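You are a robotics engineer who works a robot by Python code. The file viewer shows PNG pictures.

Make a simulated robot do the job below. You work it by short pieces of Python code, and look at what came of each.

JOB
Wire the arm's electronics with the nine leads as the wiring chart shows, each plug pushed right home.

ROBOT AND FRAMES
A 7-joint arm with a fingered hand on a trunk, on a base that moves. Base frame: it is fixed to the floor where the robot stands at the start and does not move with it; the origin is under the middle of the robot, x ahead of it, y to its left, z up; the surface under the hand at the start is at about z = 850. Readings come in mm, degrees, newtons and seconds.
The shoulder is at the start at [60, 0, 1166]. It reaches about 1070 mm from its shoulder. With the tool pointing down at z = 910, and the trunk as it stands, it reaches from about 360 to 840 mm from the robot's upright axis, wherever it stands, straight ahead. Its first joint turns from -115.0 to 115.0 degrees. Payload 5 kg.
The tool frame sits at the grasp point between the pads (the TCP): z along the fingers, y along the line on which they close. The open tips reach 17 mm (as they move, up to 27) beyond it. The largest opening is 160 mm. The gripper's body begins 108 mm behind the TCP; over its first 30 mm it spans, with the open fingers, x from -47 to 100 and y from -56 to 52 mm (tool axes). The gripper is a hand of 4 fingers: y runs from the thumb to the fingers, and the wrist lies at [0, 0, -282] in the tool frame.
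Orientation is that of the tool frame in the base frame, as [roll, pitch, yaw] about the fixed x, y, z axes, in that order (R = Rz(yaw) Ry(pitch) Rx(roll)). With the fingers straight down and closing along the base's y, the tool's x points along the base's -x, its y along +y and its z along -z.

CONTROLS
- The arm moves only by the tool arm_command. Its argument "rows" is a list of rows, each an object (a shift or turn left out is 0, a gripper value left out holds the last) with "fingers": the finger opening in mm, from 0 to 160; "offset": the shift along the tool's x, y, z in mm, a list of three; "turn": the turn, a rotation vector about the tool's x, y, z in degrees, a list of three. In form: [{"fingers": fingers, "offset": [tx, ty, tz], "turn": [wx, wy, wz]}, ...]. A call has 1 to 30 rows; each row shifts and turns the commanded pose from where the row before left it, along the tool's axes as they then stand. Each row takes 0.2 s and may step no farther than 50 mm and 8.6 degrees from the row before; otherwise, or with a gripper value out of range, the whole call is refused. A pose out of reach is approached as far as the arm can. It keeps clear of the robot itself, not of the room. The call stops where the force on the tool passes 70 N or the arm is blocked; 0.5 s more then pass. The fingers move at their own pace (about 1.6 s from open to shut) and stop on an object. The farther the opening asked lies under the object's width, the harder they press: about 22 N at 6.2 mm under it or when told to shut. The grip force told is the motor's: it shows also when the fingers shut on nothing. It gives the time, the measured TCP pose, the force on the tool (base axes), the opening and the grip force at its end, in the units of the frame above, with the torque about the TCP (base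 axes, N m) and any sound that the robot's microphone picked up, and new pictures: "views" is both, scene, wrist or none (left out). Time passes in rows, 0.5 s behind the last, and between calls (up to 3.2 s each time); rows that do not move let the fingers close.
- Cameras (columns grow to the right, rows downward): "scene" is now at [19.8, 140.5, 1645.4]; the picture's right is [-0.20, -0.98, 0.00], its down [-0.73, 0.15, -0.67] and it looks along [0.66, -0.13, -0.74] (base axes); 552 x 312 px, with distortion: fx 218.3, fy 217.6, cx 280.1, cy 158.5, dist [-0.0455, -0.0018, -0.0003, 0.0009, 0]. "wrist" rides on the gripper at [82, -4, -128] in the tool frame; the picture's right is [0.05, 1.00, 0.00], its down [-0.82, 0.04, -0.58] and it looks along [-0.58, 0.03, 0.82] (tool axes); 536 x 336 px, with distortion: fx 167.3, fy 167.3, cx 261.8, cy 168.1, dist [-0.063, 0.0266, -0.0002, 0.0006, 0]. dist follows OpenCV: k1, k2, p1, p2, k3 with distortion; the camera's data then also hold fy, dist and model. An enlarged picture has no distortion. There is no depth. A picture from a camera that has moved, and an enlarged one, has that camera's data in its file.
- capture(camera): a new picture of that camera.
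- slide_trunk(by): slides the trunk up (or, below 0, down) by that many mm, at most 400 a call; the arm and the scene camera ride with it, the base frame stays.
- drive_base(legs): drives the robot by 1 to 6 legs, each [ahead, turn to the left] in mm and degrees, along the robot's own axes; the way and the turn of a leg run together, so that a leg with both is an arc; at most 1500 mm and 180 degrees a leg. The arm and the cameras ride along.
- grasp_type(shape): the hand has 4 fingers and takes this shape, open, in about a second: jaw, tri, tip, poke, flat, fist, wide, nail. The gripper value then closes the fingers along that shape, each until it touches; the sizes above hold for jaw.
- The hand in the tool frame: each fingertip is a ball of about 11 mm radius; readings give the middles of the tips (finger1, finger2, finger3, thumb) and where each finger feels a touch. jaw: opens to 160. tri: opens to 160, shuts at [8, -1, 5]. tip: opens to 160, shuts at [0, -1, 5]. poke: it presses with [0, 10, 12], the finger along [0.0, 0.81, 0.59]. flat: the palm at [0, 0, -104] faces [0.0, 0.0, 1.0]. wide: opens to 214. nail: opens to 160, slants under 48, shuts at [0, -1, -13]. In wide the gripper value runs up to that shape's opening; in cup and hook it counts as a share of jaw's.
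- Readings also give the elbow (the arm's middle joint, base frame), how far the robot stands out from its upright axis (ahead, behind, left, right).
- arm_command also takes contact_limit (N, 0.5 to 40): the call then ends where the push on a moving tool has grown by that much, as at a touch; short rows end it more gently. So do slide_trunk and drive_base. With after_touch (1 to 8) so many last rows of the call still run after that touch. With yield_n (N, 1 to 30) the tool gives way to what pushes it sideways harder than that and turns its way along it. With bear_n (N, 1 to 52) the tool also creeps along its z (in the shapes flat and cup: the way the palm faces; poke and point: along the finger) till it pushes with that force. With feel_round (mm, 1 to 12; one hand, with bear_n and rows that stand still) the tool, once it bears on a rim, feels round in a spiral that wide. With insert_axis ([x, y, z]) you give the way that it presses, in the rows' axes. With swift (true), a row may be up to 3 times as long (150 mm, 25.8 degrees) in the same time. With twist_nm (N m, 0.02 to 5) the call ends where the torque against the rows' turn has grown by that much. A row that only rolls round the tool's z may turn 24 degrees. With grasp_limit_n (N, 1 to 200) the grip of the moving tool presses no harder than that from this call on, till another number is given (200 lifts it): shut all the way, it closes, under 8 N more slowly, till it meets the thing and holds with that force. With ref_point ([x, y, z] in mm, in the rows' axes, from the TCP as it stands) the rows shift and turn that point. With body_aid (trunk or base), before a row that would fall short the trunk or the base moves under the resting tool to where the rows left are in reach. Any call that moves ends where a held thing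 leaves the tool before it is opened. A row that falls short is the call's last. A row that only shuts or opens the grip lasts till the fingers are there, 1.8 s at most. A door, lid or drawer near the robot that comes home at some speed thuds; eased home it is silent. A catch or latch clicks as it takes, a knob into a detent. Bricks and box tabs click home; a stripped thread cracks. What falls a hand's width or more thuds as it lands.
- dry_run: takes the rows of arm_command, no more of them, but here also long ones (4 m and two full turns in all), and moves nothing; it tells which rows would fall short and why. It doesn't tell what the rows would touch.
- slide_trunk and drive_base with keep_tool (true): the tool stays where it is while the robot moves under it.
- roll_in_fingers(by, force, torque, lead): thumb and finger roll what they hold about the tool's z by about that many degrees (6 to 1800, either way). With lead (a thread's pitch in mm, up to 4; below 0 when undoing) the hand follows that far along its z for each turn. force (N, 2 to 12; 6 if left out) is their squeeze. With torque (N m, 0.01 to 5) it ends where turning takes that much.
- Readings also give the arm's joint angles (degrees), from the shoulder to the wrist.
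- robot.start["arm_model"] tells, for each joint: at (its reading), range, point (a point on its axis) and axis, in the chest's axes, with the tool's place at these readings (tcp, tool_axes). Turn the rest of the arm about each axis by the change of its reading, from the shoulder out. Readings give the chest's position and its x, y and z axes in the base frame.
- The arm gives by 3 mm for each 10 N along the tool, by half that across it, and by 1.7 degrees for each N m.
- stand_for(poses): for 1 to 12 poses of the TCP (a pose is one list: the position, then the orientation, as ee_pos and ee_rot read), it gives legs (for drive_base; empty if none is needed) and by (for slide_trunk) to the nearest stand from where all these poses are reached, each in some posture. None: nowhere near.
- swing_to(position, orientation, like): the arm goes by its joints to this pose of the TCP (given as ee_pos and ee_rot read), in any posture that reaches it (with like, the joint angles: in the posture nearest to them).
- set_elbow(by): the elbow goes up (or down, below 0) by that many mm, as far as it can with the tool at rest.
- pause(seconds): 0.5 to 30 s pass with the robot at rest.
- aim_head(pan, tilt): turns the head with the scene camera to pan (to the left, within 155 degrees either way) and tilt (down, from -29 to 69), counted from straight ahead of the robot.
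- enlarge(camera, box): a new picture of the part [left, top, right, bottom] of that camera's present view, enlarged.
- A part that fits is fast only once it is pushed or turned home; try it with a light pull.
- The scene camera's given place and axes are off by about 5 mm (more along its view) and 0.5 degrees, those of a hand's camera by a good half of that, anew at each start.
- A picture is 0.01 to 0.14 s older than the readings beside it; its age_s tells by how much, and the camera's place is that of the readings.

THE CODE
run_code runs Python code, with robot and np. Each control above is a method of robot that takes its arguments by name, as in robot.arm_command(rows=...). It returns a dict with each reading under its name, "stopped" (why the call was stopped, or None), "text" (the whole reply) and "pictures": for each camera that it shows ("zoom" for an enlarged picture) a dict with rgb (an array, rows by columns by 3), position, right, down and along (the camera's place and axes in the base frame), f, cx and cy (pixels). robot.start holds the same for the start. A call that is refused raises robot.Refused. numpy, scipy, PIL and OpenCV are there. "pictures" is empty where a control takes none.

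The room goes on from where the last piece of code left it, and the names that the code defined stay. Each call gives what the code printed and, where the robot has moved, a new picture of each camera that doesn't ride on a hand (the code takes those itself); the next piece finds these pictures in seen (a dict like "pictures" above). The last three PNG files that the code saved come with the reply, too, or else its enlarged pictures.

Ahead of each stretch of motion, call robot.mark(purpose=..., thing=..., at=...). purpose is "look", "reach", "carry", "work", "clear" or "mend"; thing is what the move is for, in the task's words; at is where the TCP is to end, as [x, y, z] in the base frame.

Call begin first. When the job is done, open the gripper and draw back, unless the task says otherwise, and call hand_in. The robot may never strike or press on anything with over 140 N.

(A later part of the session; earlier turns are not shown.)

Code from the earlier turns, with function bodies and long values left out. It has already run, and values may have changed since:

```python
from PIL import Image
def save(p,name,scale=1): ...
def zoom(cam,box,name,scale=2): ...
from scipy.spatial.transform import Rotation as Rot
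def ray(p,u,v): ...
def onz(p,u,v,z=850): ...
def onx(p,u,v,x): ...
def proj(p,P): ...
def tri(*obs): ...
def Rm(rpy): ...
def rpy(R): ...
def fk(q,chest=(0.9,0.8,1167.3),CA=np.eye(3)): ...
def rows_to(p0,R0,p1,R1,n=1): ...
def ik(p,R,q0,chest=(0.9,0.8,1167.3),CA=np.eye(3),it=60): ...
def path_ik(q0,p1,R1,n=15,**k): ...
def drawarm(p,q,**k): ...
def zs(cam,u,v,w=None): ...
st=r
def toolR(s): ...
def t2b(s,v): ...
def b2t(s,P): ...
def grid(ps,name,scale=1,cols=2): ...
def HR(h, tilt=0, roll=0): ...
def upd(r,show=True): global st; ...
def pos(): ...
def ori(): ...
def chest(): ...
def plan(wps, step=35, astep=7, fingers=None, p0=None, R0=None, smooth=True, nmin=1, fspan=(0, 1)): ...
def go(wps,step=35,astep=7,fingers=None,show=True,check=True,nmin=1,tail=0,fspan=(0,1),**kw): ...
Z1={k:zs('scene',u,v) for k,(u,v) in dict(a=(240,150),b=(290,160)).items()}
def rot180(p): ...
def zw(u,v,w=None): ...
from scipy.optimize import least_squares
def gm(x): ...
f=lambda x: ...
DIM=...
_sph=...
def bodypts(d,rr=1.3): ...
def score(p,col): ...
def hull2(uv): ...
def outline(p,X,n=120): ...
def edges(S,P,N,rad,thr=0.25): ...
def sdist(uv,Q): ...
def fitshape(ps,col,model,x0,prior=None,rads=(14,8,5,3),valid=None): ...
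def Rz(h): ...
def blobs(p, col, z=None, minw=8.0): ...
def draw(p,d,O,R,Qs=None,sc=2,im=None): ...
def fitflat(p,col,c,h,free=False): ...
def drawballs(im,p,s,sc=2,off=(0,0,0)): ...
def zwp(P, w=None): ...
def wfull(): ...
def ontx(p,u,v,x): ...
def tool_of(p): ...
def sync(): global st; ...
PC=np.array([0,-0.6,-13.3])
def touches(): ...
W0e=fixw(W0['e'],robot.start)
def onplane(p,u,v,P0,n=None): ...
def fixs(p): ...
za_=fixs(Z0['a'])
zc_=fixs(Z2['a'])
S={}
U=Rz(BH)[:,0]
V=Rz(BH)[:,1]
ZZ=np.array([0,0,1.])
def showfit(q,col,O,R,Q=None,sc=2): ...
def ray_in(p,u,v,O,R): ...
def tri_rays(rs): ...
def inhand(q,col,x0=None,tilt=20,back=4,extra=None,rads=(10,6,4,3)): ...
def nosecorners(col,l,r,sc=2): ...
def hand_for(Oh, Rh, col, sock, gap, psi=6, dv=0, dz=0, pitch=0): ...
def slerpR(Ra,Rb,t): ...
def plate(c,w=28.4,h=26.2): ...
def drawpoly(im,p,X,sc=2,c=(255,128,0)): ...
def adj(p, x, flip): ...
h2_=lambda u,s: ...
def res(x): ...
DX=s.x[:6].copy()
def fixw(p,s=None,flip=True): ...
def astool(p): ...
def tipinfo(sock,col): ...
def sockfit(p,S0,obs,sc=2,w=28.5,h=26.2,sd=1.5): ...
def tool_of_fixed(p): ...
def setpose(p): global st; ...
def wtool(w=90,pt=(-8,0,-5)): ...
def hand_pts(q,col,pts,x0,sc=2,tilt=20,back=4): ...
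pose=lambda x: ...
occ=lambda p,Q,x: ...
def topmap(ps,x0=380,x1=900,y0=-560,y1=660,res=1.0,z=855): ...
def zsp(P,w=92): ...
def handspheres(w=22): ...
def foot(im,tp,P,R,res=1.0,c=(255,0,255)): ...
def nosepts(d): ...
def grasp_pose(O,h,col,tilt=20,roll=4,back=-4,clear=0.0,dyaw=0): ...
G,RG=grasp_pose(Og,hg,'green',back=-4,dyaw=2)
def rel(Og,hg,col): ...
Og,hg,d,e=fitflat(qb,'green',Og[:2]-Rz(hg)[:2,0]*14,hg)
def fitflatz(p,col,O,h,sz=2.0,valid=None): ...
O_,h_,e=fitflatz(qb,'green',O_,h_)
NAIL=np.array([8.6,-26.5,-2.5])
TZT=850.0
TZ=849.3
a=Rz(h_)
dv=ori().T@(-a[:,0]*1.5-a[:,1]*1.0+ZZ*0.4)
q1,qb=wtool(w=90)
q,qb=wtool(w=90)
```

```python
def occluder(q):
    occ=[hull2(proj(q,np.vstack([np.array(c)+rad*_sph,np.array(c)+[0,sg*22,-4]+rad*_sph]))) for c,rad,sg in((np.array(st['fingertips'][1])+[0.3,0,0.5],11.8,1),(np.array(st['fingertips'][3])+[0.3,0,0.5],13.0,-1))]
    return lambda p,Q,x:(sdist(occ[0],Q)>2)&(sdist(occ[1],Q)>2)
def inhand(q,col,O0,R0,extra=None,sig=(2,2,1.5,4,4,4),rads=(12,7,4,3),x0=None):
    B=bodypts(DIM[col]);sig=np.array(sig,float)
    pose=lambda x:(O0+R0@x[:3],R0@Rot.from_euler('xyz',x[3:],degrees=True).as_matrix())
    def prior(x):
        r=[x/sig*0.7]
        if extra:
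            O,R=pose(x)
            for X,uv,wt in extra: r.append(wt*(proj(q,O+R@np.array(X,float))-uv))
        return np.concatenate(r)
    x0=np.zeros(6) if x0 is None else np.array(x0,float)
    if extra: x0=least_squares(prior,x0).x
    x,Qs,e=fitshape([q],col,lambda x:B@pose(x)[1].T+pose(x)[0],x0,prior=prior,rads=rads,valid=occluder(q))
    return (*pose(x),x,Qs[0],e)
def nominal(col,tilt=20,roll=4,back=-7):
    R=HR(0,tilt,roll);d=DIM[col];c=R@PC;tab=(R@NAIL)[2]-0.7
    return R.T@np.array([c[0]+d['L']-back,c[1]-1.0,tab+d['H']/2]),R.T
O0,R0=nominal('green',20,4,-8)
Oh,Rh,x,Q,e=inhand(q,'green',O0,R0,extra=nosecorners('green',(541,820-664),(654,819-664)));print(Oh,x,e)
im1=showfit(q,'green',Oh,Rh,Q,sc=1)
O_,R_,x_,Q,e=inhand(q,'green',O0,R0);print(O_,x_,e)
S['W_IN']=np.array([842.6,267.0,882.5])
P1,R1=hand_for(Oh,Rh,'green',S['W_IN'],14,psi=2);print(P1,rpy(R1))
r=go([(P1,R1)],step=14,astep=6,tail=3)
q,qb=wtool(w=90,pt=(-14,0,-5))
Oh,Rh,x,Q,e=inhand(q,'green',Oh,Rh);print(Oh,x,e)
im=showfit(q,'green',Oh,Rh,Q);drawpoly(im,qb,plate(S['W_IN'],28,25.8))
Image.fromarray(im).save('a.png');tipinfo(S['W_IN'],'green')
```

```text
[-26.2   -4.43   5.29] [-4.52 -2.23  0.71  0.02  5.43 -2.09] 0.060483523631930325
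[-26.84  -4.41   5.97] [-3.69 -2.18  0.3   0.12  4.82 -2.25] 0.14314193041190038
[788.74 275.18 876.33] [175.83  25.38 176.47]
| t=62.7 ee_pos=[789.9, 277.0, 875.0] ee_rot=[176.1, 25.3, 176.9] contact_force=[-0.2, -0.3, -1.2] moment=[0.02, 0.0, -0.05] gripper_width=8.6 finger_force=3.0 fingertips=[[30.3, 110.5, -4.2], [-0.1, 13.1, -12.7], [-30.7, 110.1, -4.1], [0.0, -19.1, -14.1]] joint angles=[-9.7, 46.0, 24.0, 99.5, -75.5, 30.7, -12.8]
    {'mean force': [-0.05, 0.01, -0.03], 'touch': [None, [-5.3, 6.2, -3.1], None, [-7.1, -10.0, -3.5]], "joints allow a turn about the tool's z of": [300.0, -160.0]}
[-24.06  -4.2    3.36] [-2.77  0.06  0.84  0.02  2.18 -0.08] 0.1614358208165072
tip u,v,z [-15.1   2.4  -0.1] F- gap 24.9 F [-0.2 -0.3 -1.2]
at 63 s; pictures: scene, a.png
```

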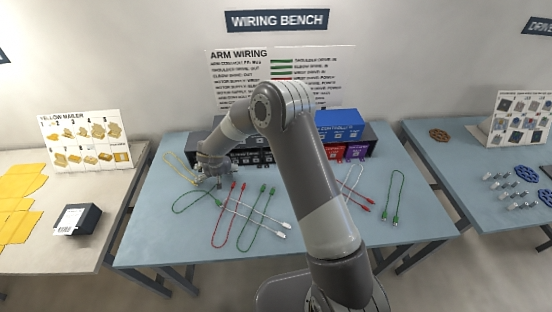

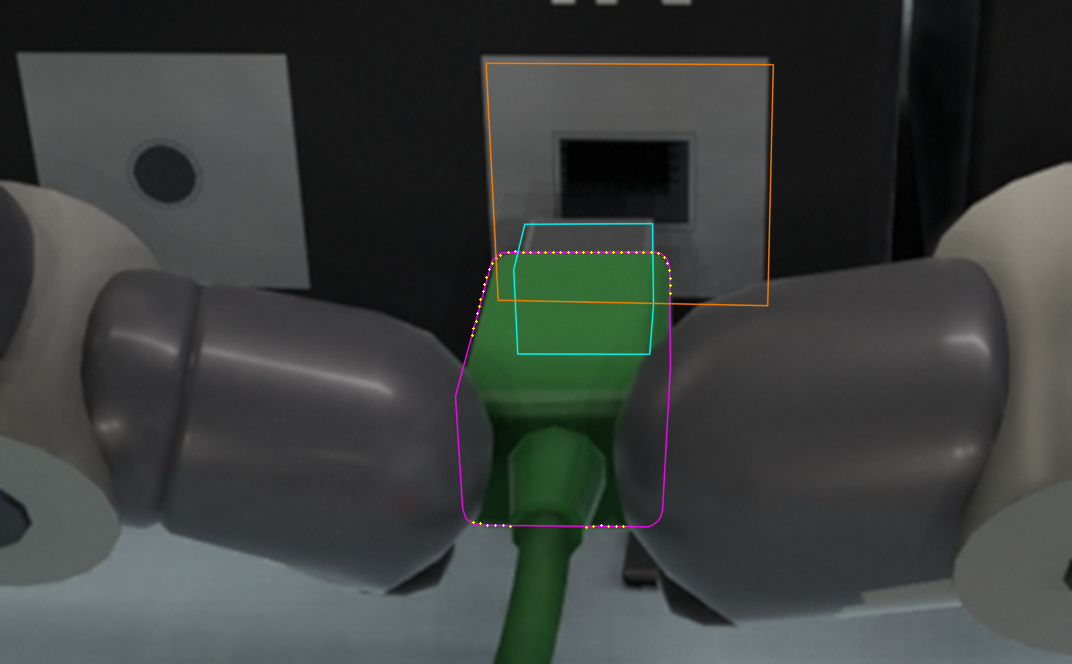

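```python
def fitshape(ps,col,model,x0,prior=None,rads=(14,8,5,3),valid=None,bsig=1.0):
    global BIAS
    x=np.r_[np.array(x0,float),0.];Ss=[score(p,col) for p in ps]
    for rad in rads:
        Qs=[]
        for p,S_ in zip(ps,Ss):
            P,N=outline(p,model(x[:-1]));Q,ok=edges(S_,P,N,rad)
            if valid is not None: ok&=valid(p,Q,x[:-1])
            Qs.append(Q[ok])
        def f(x):
            X=model(x[:-1]);r=[sdist(proj(p,X),Q)-x[-1] for p,Q in zip(ps,Qs)]+[[x[-1]/bsig]]
            if prior is not None:r.append(prior(x[:-1]))
            return np.concatenate(r)
        nq=sum(len(Q) for Q in Qs);fsq=max(rad/5,0.7)**2
        def loss(z):
            rho=np.vstack([z,np.ones_like(z),np.zeros_like(z)]);t=1+z[:nq]/fsq
            rho[0,:nq]=fsq*np.log(t);rho[1,:nq]=1/t;rho[2,:nq]=-1/t**2/fsq;return rho
        s=least_squares(f,x,loss=loss);x=s.x
    BIAS=x[-1]
    return x[:-1],Qs,float(np.median(np.abs(s.fun[:nq]))) if nq else 9
O0,R0=nominal('green',19.7,4.2,-8)
Ot,Rt,x,Q,e=inhand(q1,'green',O0,R0,sig=(5,3,.02,.2,.05,5));print('on bench',Ot,x,e,BIAS)
im1=showfit(q1,'green',Ot,Rt,Q,sc=1)
Oh,Rh,x,Q,e=inhand(q,'green',Ot,Rt,sig=(.05,2,1.0,3,2,3));print('held',Oh,x,e,BIAS)
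im2=showfit(q,'green',Oh,Rh,Q,sc=1)
Sn,e=sockfit(qb,S['W_IN'],dict(TL=(482,56),TR=(770,59),c=(625,181)),w=28,h=25.8,sd=0.5);print(Sn,e)
tipinfo(Sn,'green');print(Rot.from_matrix(ori()@Rh).as_euler('xyz',degrees=True))
grid([im1,im2],'a.png',1.5)
```

```text
on bench [-29.11  -4.52   6.97] [-1.26 -2.23 -0.   -0.12  0.01 -4.76] 0.27198543145157006 -0.9149911271938876
held [-28.53  -4.45   8.63] [-0.    0.2  -1.75 -1.22  5.46 -0.08] 0.2187639506395308 0.6434870194871641
[842.6  267.35 883.12] 0.7555985986003375
tip u,v,z [-8.8  1.8 -3. ] F- gap 24.9 F [-0.2 -0.3 -1.2]
[-1.56 -0.44 -6.69]
at 63 s; pictures: a.png
```

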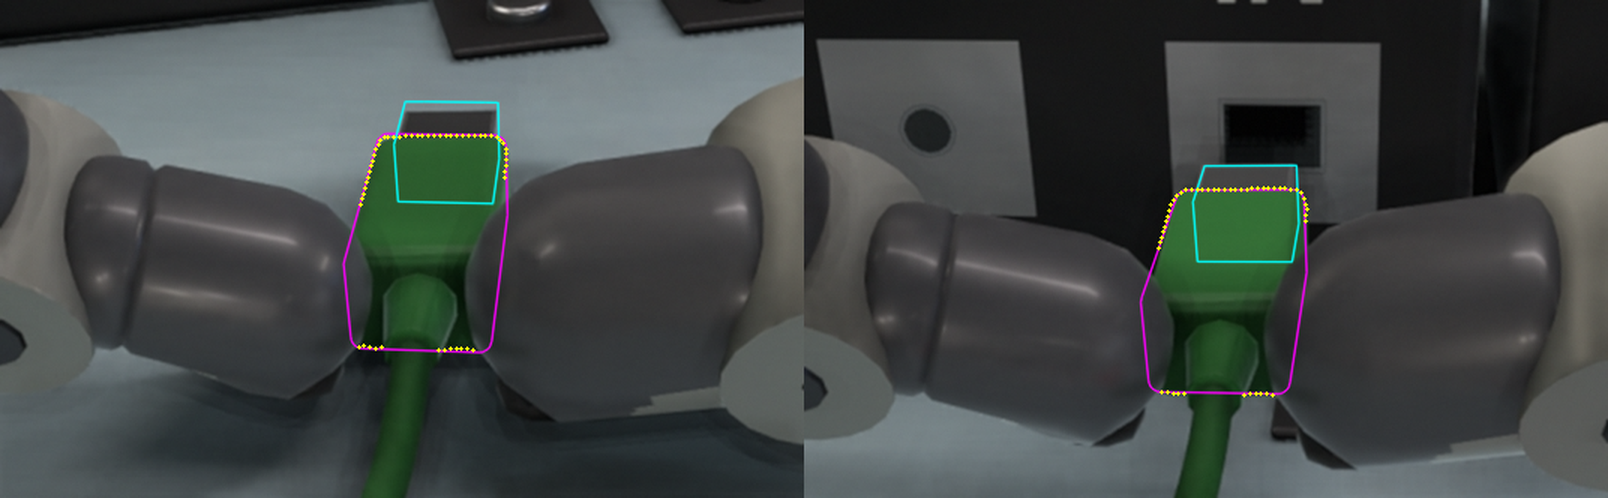

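```python
robot.mark(purpose='work',thing='green plug into WRIST DRIVE IN',at=[float(v) for v in pos()+U*24])
def turn_about(P,R,pt,rotw):
    D=Rot.from_rotvec(rotw,degrees=True).as_matrix();return pt+D@(P-pt),D@R
Pa=pos()+U*6-V*1.8+ZZ*2.5;Ra=ori()
Pb,Rb=turn_about(Pa+U*10,Ra,Pa+U*10+Ra@Oh,[0,0,1.0])
Pc,Rc=turn_about(Pb+U*10,Rb,Pb+U*10+Rb@(Oh-Rh[:,0]*14),[0,0,1.5])
r=go([(Pa,Ra),(Pb,Rb),(Pc,Rc)],step=1.6,astep=0.7,contact_limit=5,check=False)
q,qb=wtool(w=90,pt=(-14,0,-5));tipinfo(Sn,'green')
im=showfit(q,'green',Oh,Rh);drawpoly(im,qb,plate(Sn,28,25.8))
Image.fromarray(im).save('a.png')
```

```text
| t=66.7 ee_pos=[809.7, 271.4, 880.7] ee_rot=[175.7, 25.5, 178.6] contact_force=[-1.7, -0.7, 1.4] moment=[-0.03, 0.02, 0.0] gripper_width=8.0 finger_force=4.8 fingertips=[[30.5, 103.9, 1.5], [-0.1, 13.1, -12.7], [-29.8, 100.8, 1.8], [0.0, -19.1, -14.1]] joint angles=[-7.0, 47.3, 25.6, 96.9, -73.3, 30.5, -19.1]
    {'stopped': "stopped in row 17: the force on the tool changed by as much as was asked; the commanded pose now lies on the row's line, as far along as the tool got", 'touch': [None, [-3.8, 6.2, -5.4], None, [-6.3, -9.8, -5.1]], "joints allow a turn about the tool's z of": [300.0, -150.0], 'stopped in row 17': "the force on the tool changed by as much as was asked; the commanded pose now lies on the row's line, as far along as the tool got"}
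tip u,v,z [12.1 -0.9  1.6] F- gap 4.9 F [-1.6 -0.9  1.4]
at 67 s; pictures: scene, a.png
```

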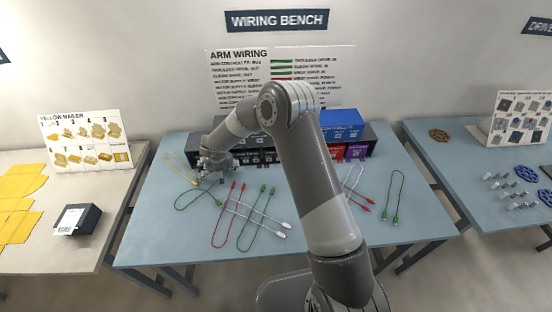

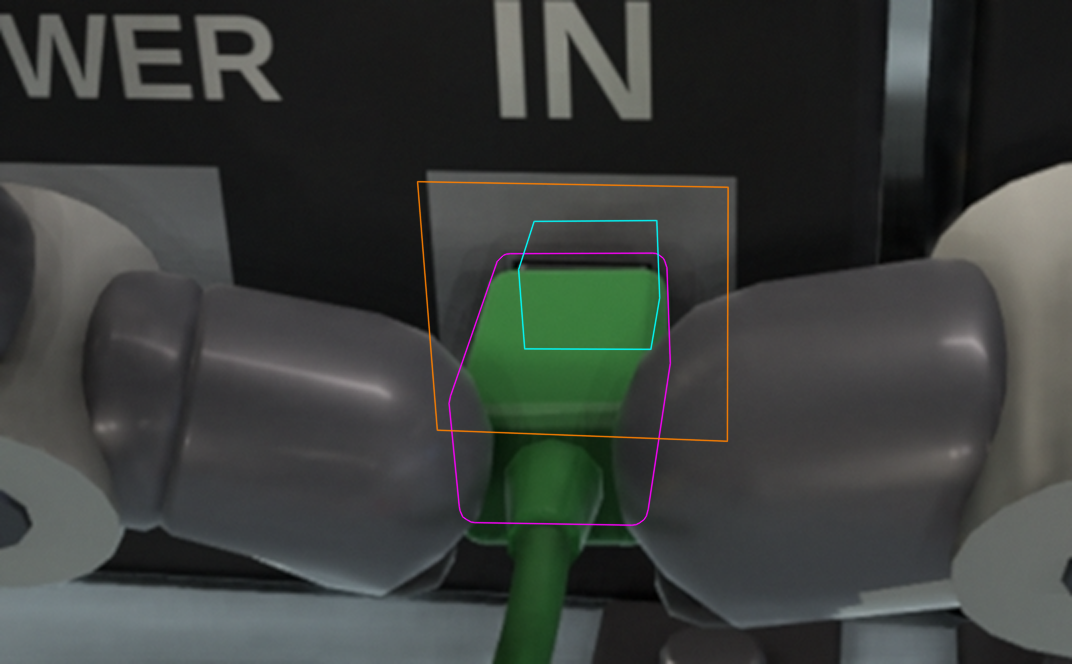

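```python
Pb,Rb=turn_about(pos()+U*7-ZZ*0.5,ori(),t2b(st,PC)+U*7,[0,0,1.0])
r=go([(Pb,Rb)],step=1.0,astep=0.7,contact_limit=14,check=False)
print(r['text'].split('head pan')[1])
q,qb=wtool(w=90,pt=(-14,0,-5));tipinfo(Sn,'green')
im=showfit(q,'green',Oh,Rh);drawpoly(im,qb,plate(Sn,28,25.8))
Image.fromarray(im).save('a.png')
```

```text
| t=68.6 ee_pos=[813.5, 273.4, 880.0] ee_rot=[175.5, 25.4, 179.5] contact_force=[-9.9, 0.9, 1.6] moment=[0.03, -0.08, -0.02] gripper_width=8.7 finger_force=4.9 fingertips=[[30.5, 103.9, 1.5], [-0.1, 13.1, -12.7], [-29.8, 100.8, 1.8], [0.0, -19.1, -14.1]] joint angles=[-6.4, 48.0, 26.2, 96.1, -72.8, 30.4, -21.2]
    {'touch': [[33.9, 101.6, 10.1], [-3.9, 6.7, -9.1], None, [-5.3, -10.0, -6.0]], "joints allow a turn about the tool's z of": [300.0, -150.0]}
, tilt: [-11.5, 47.7]
tip u,v,z [14.8  1.7  0.9] F- gap 4.2 F [-9.9 -0.2  1.6]
at 69 s; pictures: scene, a.png
```

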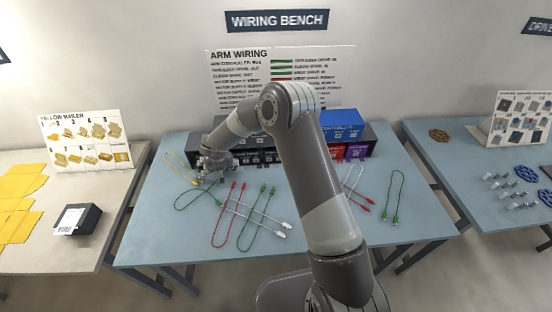

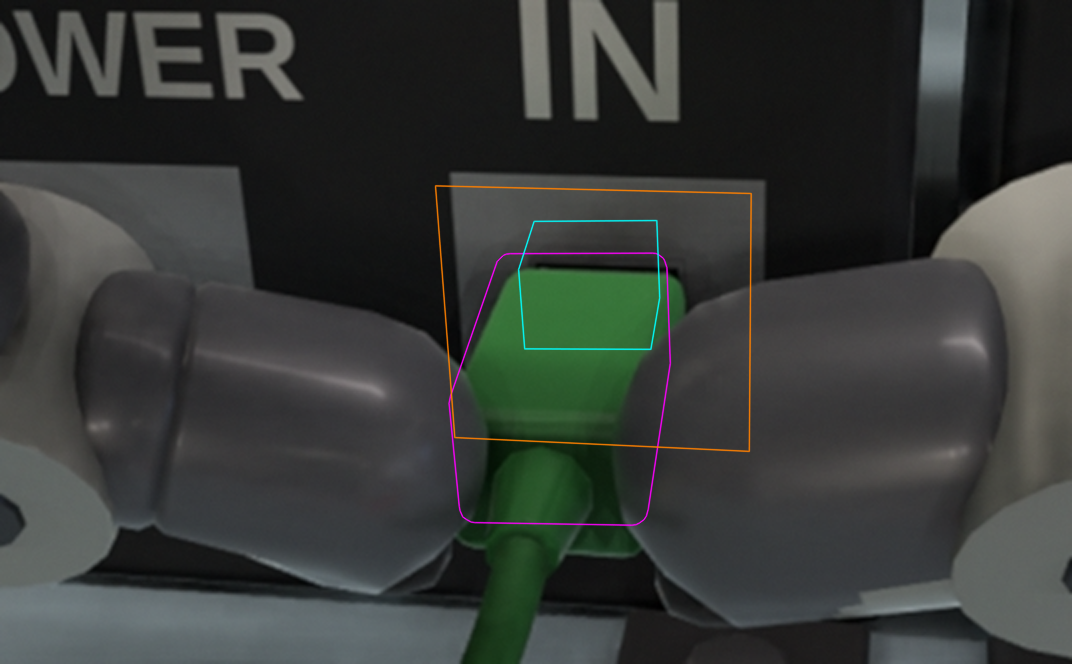

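```python
def gapfrom(qb,sock,col,uv,sc=2):
    d=DIM[col];P=onz(qb,*h2_(uv,sc),sock[2]+d['H']/2+0.12)-sock;return -(P@U)-1.0,P@V
Sn,e=sockfit(qb,S['W_IN'],dict(TL=(450,172),TR=(766,181)),w=28,h=25.8,sd=0.5);print(Sn,gapfrom(qb,Sn,'green',(595,269)))
r=go([(pos()-V*2.2+ZZ*0.3,None),(pos()-V*2.4+U*4,None)],step=0.8,contact_limit=10,check=False)
print(r['text'].split('head pan')[1])
q,qb=wtool(w=90,pt=(-14,0,-5));tipinfo(Sn,'green')
save(q,'a.png',2)
```

```text
[842.65 266.   884.26] (np.float64(3.9028323148918576), np.float64(0.47820400463430884))
| t=70.7 ee_pos=[816.9, 272.2, 880.7] ee_rot=[175.6, 25.5, 179.8] contact_force=[-9.1, 3.3, 0.9] moment=[-0.03, -0.11, 0.06] gripper_width=9.0 finger_force=4.7 fingertips=[[30.5, 103.9, 1.5], [-0.1, 13.1, -12.7], [-29.8, 100.8, 1.8], [0.0, -19.1, -14.1]] joint angles=[-5.9, 48.3, 26.5, 95.6, -72.5, 30.5, -22.3]
    {'touch': [None, [-3.8, 7.2, -8.5], None, [-3.7, -8.9, -8.9]], "joints allow a turn about the tool's z of": [300.0, -150.0], 'heard': 'snap'}
, tilt: [-11.5, 47.7]
heard: snap
tip u,v,z [18.1  2.4  0.4] F- gap 1.2 F [-9.4  2.3  0.9]
at 71 s; pictures: scene, a.png
```

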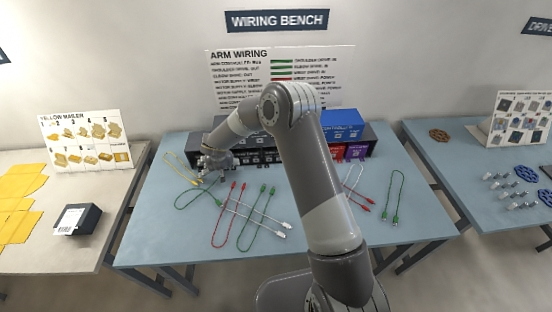

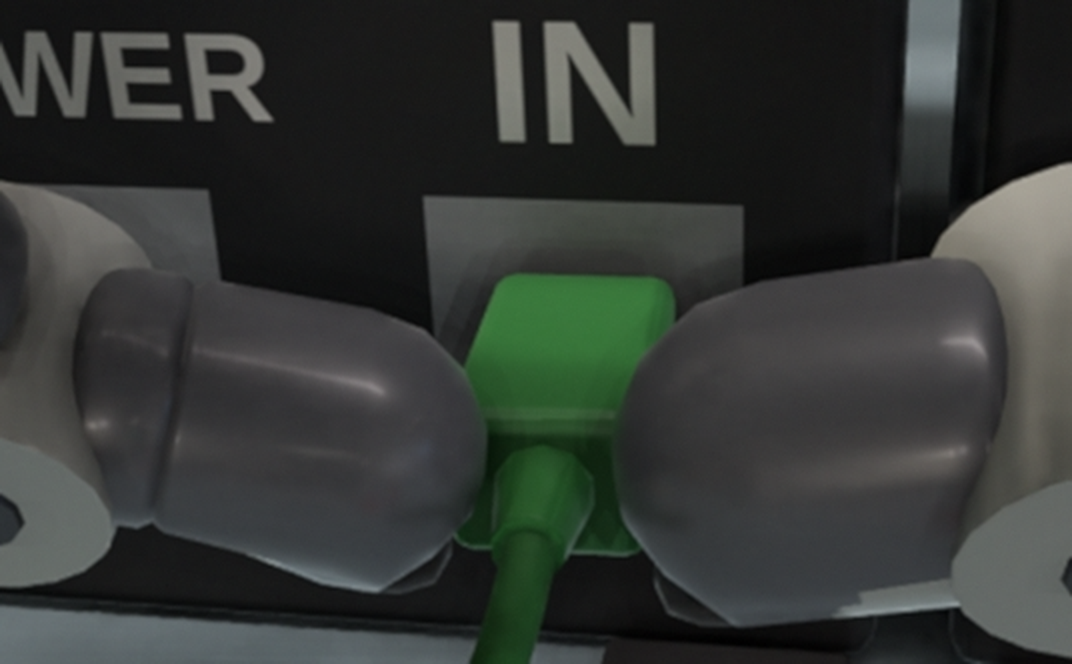

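```python
Sn,e=sockfit(qb,S['W_IN'],dict(TL=(423,196),TR=(744,206)),w=28,h=25.8,sd=0.5);print(Sn,gapfrom(qb,Sn,'green',(585,275)))
HOME1=dict(tcp=pos().copy(),R=ori().copy())
robot.mark(purpose='clear',thing='green plug seated in WRIST DRIVE IN',at=[float(v) for v in pos()-U*45+ZZ*35])
p0=pos();r=go([(p0-U*4,None)],step=2,check=False)
r=go([(p0-U*12+ZZ*3,None),(p0-U*45+ZZ*40,None)],step=10,fingers=21,check=False,tail=1)
q,qb=wtool(w=90,pt=(-30,0,35));
m,tp=topmap([zsp([700,300,850],170)],480,880,0,600,0.7)
Image.fromarray(m).save('a.png');save(q,'b.png',1.5)
```

```text
[842.6  267.1  884.03] (np.float64(-0.25662557088775284), np.float64(-0.2859382276781485))
| t=72.1 ee_pos=[816.4, 272.1, 880.7] ee_rot=[175.6, 25.5, 179.7] contact_force=[-4.3, 2.7, 0.1] moment=[-0.01, -0.03, 0.03] gripper_width=8.7 finger_force=4.7 fingertips=[[30.5, 103.9, 1.5], [0.1, 14.3, -12.1], [-29.8, 100.8, 1.8], [0.0, -19.1, -14.1]] joint angles=[-6.0, 48.1, 26.3, 95.8, -72.6, 30.4, -21.9]
    {'touch': [None, [-4.3, 7.2, -7.8], None, [-3.9, -8.3, -9.4]], "joints allow a turn about the tool's z of": [300.0, -150.0]}
| t=74.1 ee_pos=[773.9, 273.1, 919.6] ee_rot=[175.7, 25.3, 179.6] contact_force=[-0.8, 0.1, 0.0] moment=[0.02, -0.03, 0.02] gripper_width=20.5 finger_force=0.1 fingertips=[[29.8, 122.9, -13.1], [-0.1, 20.8, -11.9], [-29.8, 124.6, -15.3], [0.3, -23.2, -14.5]] joint angles=[-6.1, 40.0, 27.6, 104.0, -71.2, 30.7, -19.1]
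    {"joints allow a turn about the tool's z of": [300.0, -150.0]}
at 74 s; pictures: scene, a.png, b.png
```

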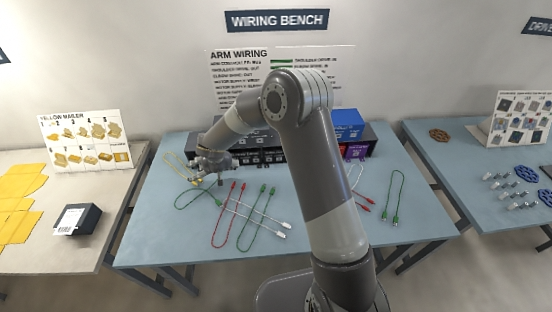

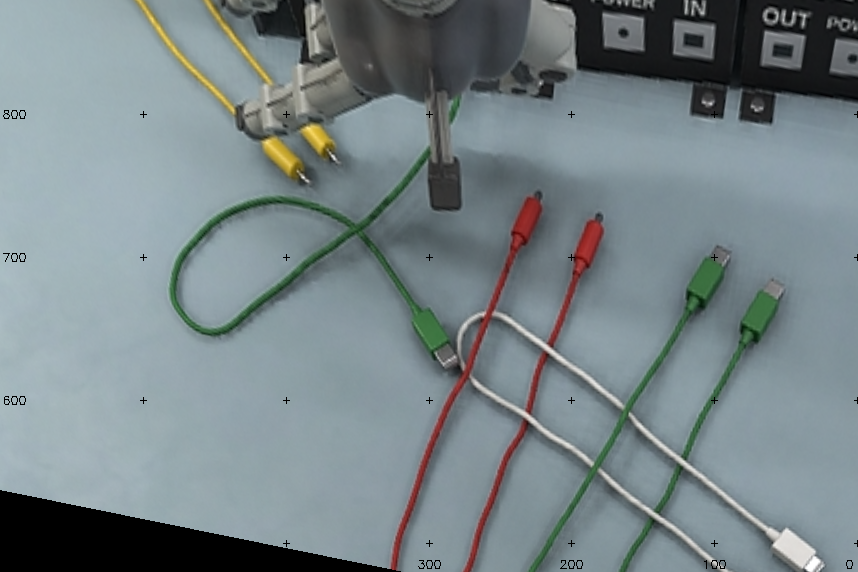

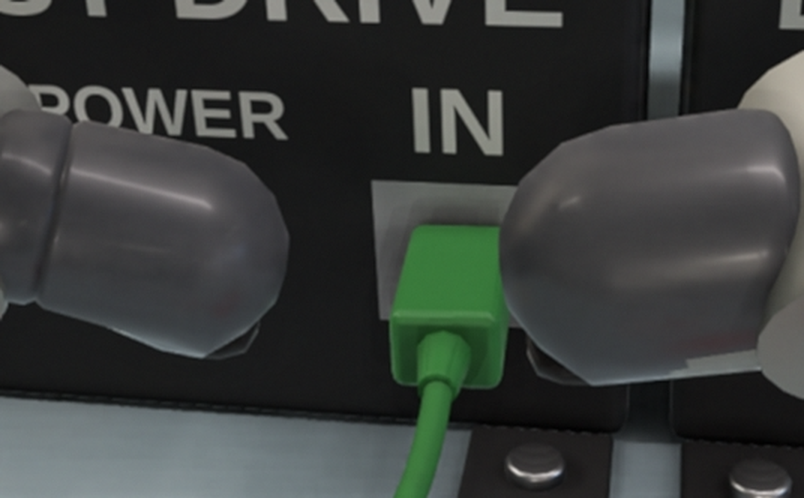

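```python
def findplug(col,near,p=None,w=60,h0=None,show=None):
    p=zsp([near[0],near[1],856],w) if p is None else p
    bl=blobs(p,col);c,h=min(bl,key=lambda b:np.linalg.norm(b[0]-np.array(near[:2])))
    if h0 is not None and abs((h-h0+180)%360-180)>90:h=(h+360)%360-180
    O,h,d,e=fitflat(p,col,c,h);print('plug',O,round(h,1),round(e,2));return O,h,p
def grasp_pose(O,h,col,tilt=20,roll=4,back=-4,clear=0.0,dyaw=0,lat=0):
    R=HR(h+dyaw,tilt,roll);c=O+Rz(h)[:,0]*(-(DIM[col]['L']-back))+Rz(h)[:,1]*lat
    cc=PC+[0,-1,0]+R.T@np.array([0,0,-8.]);p=c-R@cc;p[2]=TZT+clear-(R@NAIL)[2]
    return p,R
def rel(Og,hg,col):
    c=t2b(st,PC+[0,-1,0]+ori().T@np.array([0,0,-8.]))-Og;a=Rz(hg);return np.round([c@a[:,0]+DIM[col]['L'],c@a[:,1],t2b(st,NAIL)[2]-TZT],1)
def lookflat(col,O,h,w=100,pt=(-5,0,3),tz=None):
    global TZ
    q,qb=wtool(w=w,pt=pt);t0=TZ
    if tz is not None: TZ=tz(qb)
    d=DIM[col];B=bodypts(d);z=TZ+d['H']/2;TZ=t0
    x,Qs,e=fitshape([qb],col,lambda x:B@Rz(x[2]).T+[x[0],x[1],z],[O[0],O[1],h],rads=(30,16,8,4,3),valid=occluder(q))
    O=np.array([x[0],x[1],z]);print('plug',O,round(x[2],1),'e',round(e,2),'bias',round(BIAS,1),'back,lat,nailh',rel(O,x[2],col))
    return O,x[2],showfit(qb,col,O,Rz(x[2]),Qs[0],sc=1)
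Or,hr,p=findplug('red',[712,187],h0=-20)
GP=dict(tilt=12,roll=3,back=2)
G,RG=grasp_pose(Or,hr,'red',clear=17,**GP)
robot.mark(purpose='reach',thing='first plug of the red lead for WRIST DRIVE POWER',at=[float(v) for v in G-ZZ*17])
r=go([(G+[0,0,15],RG),(G,RG)],step=25,tail=3)
Or,hr,im=lookflat('red',Or,hr)
grid([im],'a.png',2,cols=1)
```

```text
plug [721.43 182.88 855.5 ] -21.7 0.04
| t=76.1 ee_pos=[702.2, 193.6, 869.1] ee_rot=[177.1, 12.2, 157.7] contact_force=[-0.1, 0.1, 0.5] moment=[-0.04, 0.02, 0.01] gripper_width=20.5 finger_force=0.2 fingertips=[[29.8, 122.9, -13.1], [-0.1, 20.8, -11.9], [-29.8, 124.6, -15.3], [0.3, -23.2, -14.5]] joint angles=[-0.8, 40.5, 27.7, 109.7, -59.6, 36.7, -13.3]
    {'mean force': [-0.1, 0.08, -0.15], "joints allow a turn about the tool's z of": [290.0, -160.0]}
plug [719.77 179.57 855.5 ] -21.9 e 0.1 bias 0.1 back,lat,nailh [ 4.5  5.2 17.7]
at 76 s; pictures: scene, a.png
```

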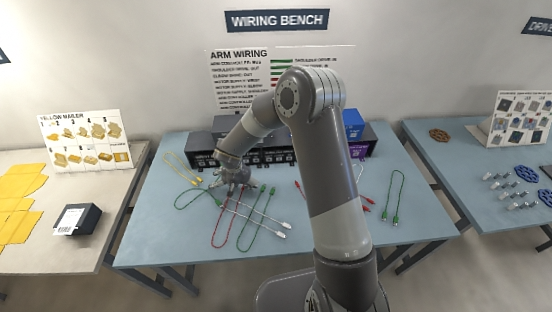

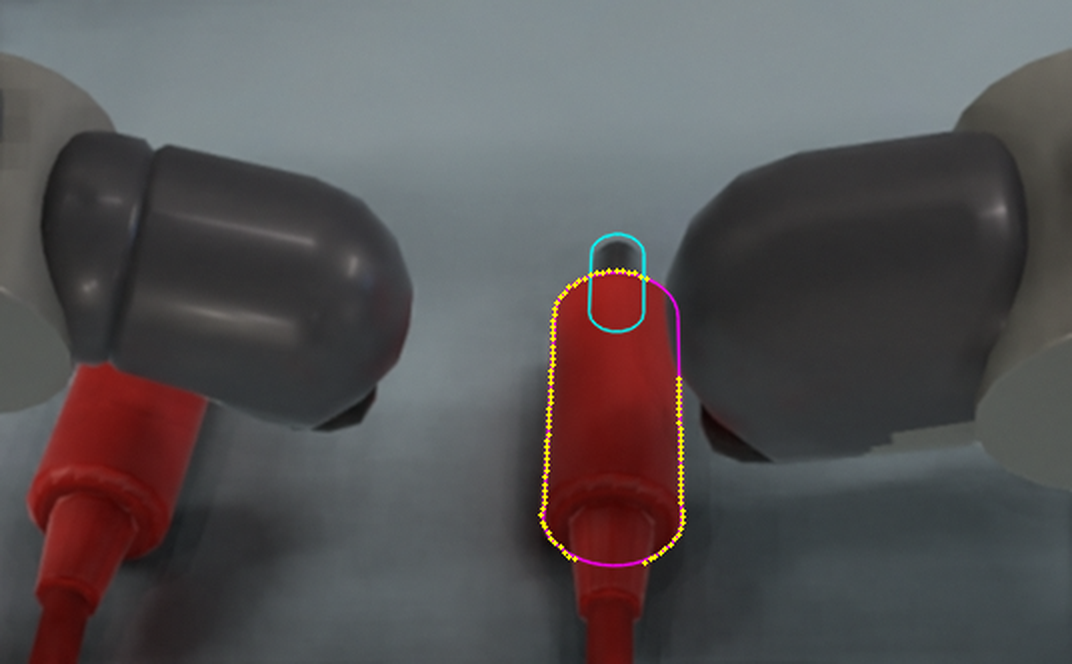

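```python
def descend(col,O,h,GP,lim=2.5):
    G,RG=grasp_pose(O,h,col,**GP)
    go([(G+[0,0,11],RG),(G+[0,0,3.5],RG)],step=6,check=False,show=False)
    rows,_=plan([(G+[0,0,-2.5],RG)],step=1.2,p0=G+[0,0,3.5],R0=RG,smooth=False)
    r=upd(robot.arm_command(rows=rows,contact_limit=lim));print([None if t is None else t.round(1) for t in touches()]);return r
r=descend('red',Or,hr,GP)
Or,hr,im=lookflat('red',Or,hr,w=90)
grid([im],'a.png',2,cols=1)
```

```text
| t=78.6 ee_pos=[698.4, 190.7, 852.3] ee_rot=[177.0, 12.2, 157.6] contact_force=[-0.7, -0.4, 1.8] moment=[0.08, -0.06, 0.0] gripper_width=20.5 finger_force=0.1 fingertips=[[29.8, 122.9, -13.1], [-0.1, 21.6, -12.1], [-29.8, 124.6, -15.3], [0.3, -23.2, -14.5]] joint angles=[-0.5, 42.0, 27.5, 110.6, -62.6, 35.0, -9.9]
    {'stopped': "stopped in row 3: the force on the tool changed by as much as was asked; the commanded pose now lies on the row's line, as far along as the tool got", 'touch': [None, [1.9, 44.8, -8.1], None, None], "joints allow a turn about the tool's z of": [290.0, -160.0], 'stopped in row 3': "the force on the tool changed by as much as was asked; the commanded pose now lies on the row's line, as far along as the tool got"}
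[None, array([711.5, 233.2, 862.1]), None, None]
plug [718.23 180.2  855.5 ] -21.6 e 0.41 bias 0.1 back,lat,nailh [3.1 0.  1.6]
at 79 s; pictures: scene, a.png
```

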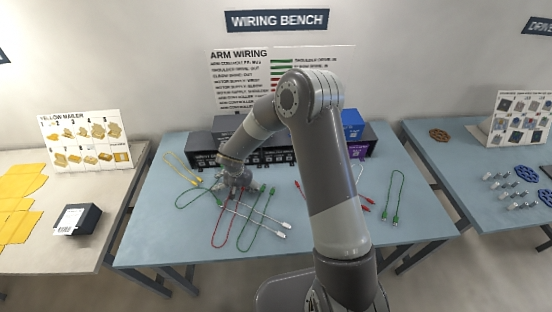

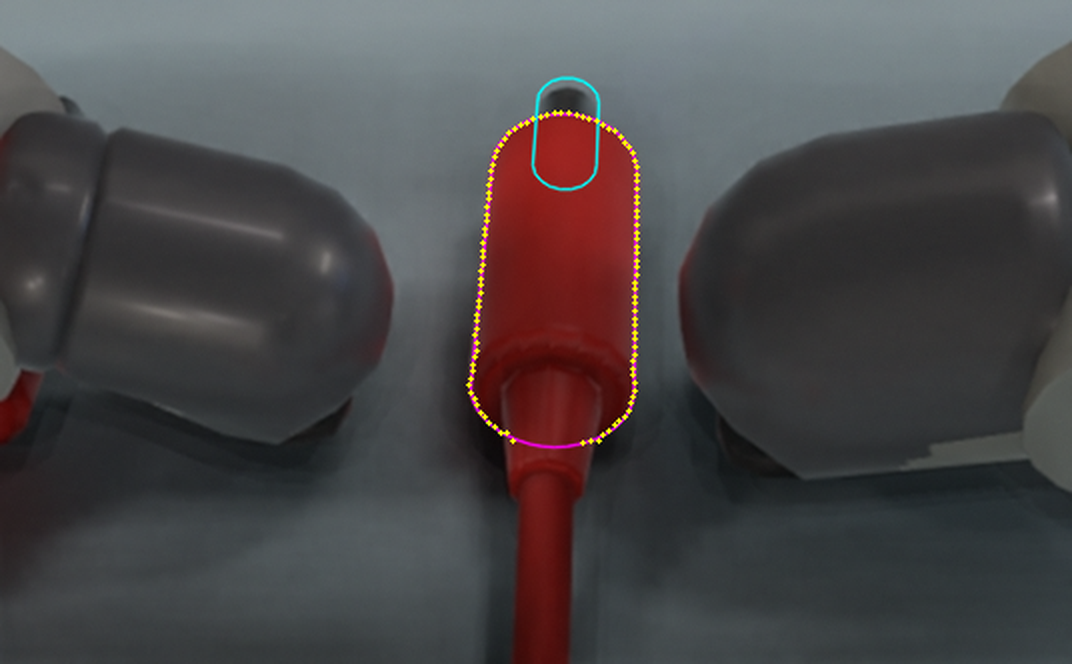

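```python
def lrow(v,**k): return dict(offset=[float(x) for x in ori().T@np.array(v,float)],**k)
r=upd(robot.arm_command(rows=[lrow(-ZZ*1.5-Rz(hr)[:,0]*0.8),dict(fingers=0),dict()],grasp_limit_n=5))
q1,qb=wtool(w=90)
robot.mark(purpose='carry',thing='first red plug to WRIST DRIVE POWER',at=[805,320,885])
r=go([(pos()+[0,0,30],None)],step=8,check=False,tail=1)
q,qb=wtool(w=90)
O0,R0=nominal('red',12,3,2)
Oh,Rh,x,Q,e=inhand(q,'red',O0,R0,sig=(1,2,2,.01,6,4),rads=(25,12,7,4,3));print('held',Oh,x,e,BIAS)
grid([q1,showfit(q,'red',Oh,Rh,Q,sc=1)],'a.png',2,cols=1)
```

```text
| t=80.5 ee_pos=[696.9, 192.0, 853.6] ee_rot=[176.4, 11.9, 157.4] contact_force=[1.3, 1.1, 6.2] moment=[0.29, -0.09, -0.04] gripper_width=5.5 finger_force=5.3 fingertips=[[29.1, 113.5, -5.7], [-0.2, 11.9, -12.3], [-29.8, 109.1, -3.5], [-0.2, -17.5, -13.8]] joint angles=[0.1, 41.9, 28.0, 110.7, -62.1, 34.6, -10.1]
    {'mean force': [0.76, 0.3, 6.1], 'touch': [[32.0, 112.0, 4.1], [-1.6, 5.2, -4.1], None, [-1.8, -6.8, -4.5]], "joints allow a turn about the tool's z of": [290.0, -160.0]}
| t=82.7 ee_pos=[697.5, 191.2, 881.8] ee_rot=[177.1, 11.8, 157.8] contact_force=[-0.5, 1.0, -0.5] moment=[0.0, -0.01, -0.03] gripper_width=5.1 finger_force=3.2 fingertips=[[30.3, 108.0, -3.2], [-0.2, 11.9, -12.3], [-29.2, 108.3, -3.0], [0.3, -15.9, -13.9]] joint angles=[1.7, 39.1, 30.3, 110.7, -59.5, 38.3, -14.6]
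    {'touch': [None, [-1.1, 4.7, -3.1], None, [-0.7, -8.0, -2.1]], "joints allow a turn about the tool's z of": [290.0, -160.0]}
held [-23.26  -1.81  -0.33] [-0.35  0.2   0.29  0.   -5.46  0.4 ] 0.3366057419426992 -0.09200673931339821
at 83 s; pictures: scene, a.png
```

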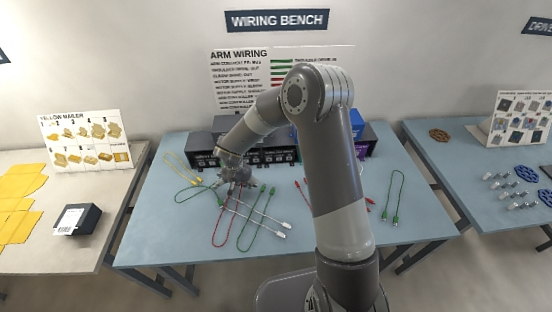

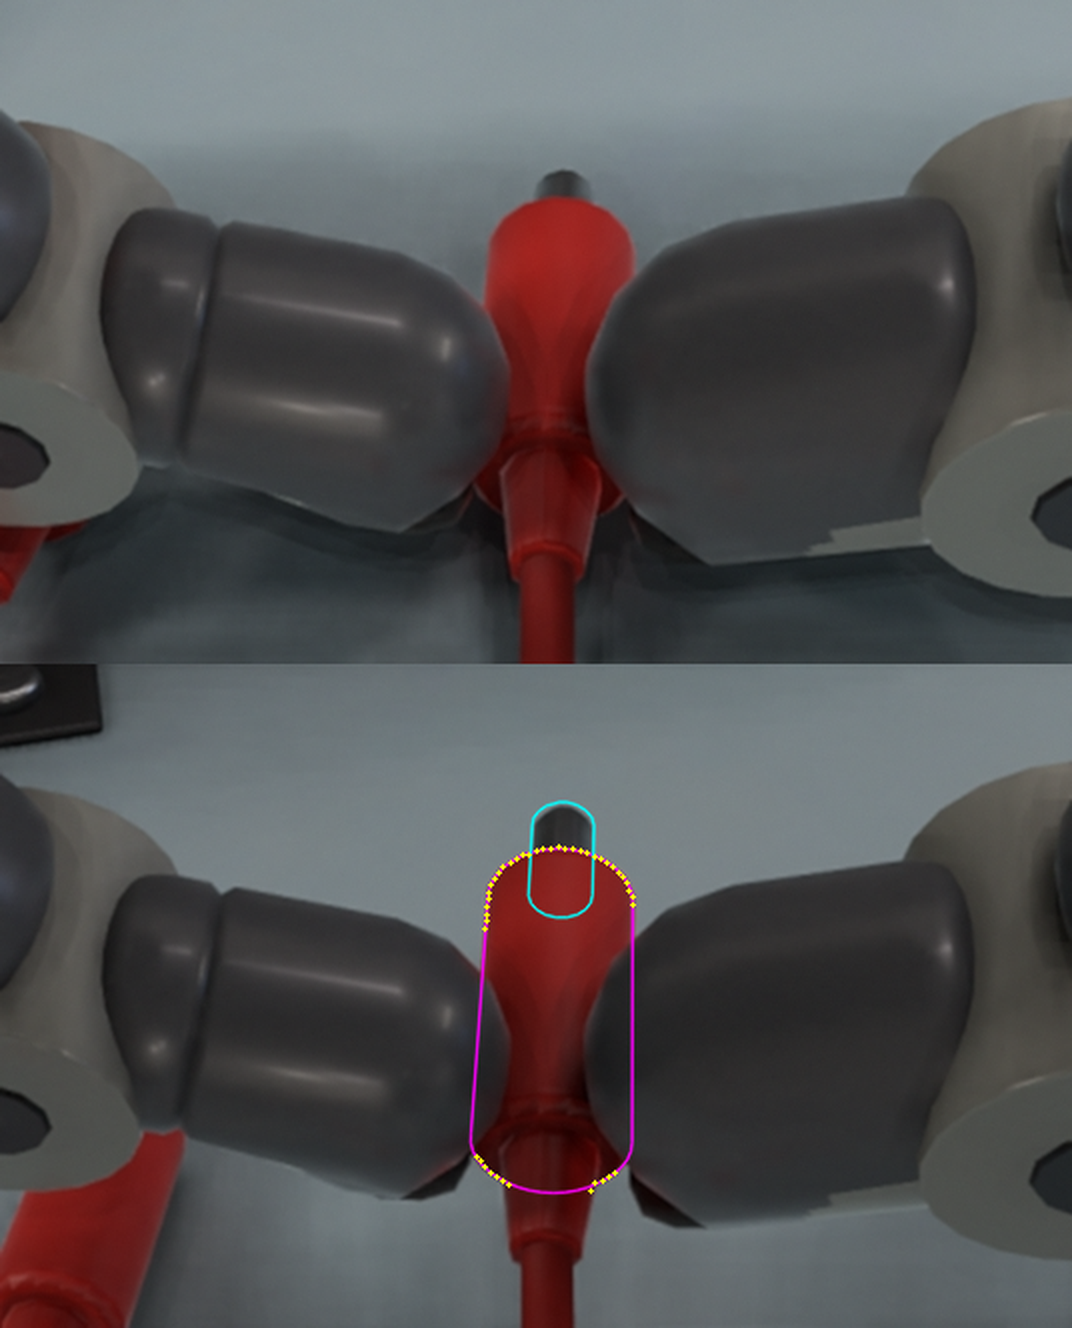

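```python
W0f=adj(W0e,DX,False)
uvz=lambda P:np.round([P@U,P@V,P[2]],1)
print('W_IN',uvz(S['W_IN']))
wb=onz(W0f,*h2_((858,328),2),850);print('wall foot',uvz(wb),'top',uvz(onplane(W0f,*h2_((902,600),2),wb)),uvz(onplane(W0f,*h2_((400,533),2),wb)))
for n,u in dict(boxTL=(800,520),boxBL=(783,322),boxTR=(374,478),MS_BL=(483,563),MW=(337,636),ME=(90,611)).items(): print(n,uvz(onplane(W0f,*h2_(u,2),S['W_IN'])))
wb=onz(zc_,*h2_((1003,502),2),850);print('right wall foot',uvz(wb),uvz(onplane(zc_,*h2_((1100,292),2),wb)))
Z1a=fixs(Z1['a']);Z1b=fixs(Z1['b'])
for n,u in dict(MW=(360,217),ME=(555,206),MS=(749,196),TL=(213,95),TR=(853,60),BL=(262,289),BR=(866,252)).items(): print(n,uvz(onplane(za_,*h2_(u,2),S['W_IN'])))
for n,u in dict(BUS=(220,269),FORCE=(421,257),VISION=(620,245),STOP=(804,235),TL=(125,150),TR=(948,103),BL=(110,340),BR=(885,293),Vtop=(168,390)).items(): print(n,uvz(onplane(zc_,*h2_(u,2),S['W_IN'])))
```

```text
W_IN [808.8 356.4 882.5]
wall foot [811.4 508.9 850. ] top [811.4 508.7 972.9] [811.4 341.1 966.9]
boxTL [808.8 476.2 946.5]
boxBL [808.8 478.6 854. ]
boxTR [808.8 330.7 947.8]
MS_BL [808.8 368.5 977.2]
MW [ 808.8  324.4 1009.6]
ME [ 808.8  249.  1009.4]
right wall foot [ 806.3 -356.8  850. ] [ 806.3 -357.5  968.7]
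MW [ 808.8  327.9 1007.3]
ME [ 808.8  253.7 1007.1]
MS [ 808.8  179.2 1006.4]
TL [ 808.8  369.6 1067.6]
TR [ 808.8  135.7 1067.3]
BL [808.8 372.1 974.6]
BR [808.8 135.4 974.8]
BUS [ 808.8  -14.6 1007. ]
FORCE [ 808.8  -88.9 1006.7]
VISION [ 808.8 -163.3 1006.4]
STOP [ 808.8 -232.8 1005.6]
TL [ 808.8   23.5 1065.6]
TR [ 808.8 -269.9 1064.6]
BL [808.8  24.1 974.6]
BR [ 808.8 -272.7  973.1]
Vtop [808.8   0.3 946.2]
at 83 s; pictures: none, as the robot has not moved
```

```python
qw,_=wtool(w=330,pt=(0,20,-20));save(qw,'a.png',2)
SV=dict(W_PWR=404,W_IN=356.4,E_OUT=296.5,E_PWR=249,E_IN=201.5,S_OUT=141.5,S_PWR=94,S_IN=46.5,V_DATA=-50,LOOP=-164,F_DATA=-278)
SU=dict(M_W=324,M_E=249.3,M_S=174.7,BUS=-18,FORCE=-92,VISION=-166,STOP=-238)
FU=808.8
S={k:U*FU+V*v+ZZ*883 for k,v in SV.items()};S.update({k:U*FU+V*v+ZZ*1006 for k,v in SU.items()})
```

```text
at 83 s; pictures: a.png
```

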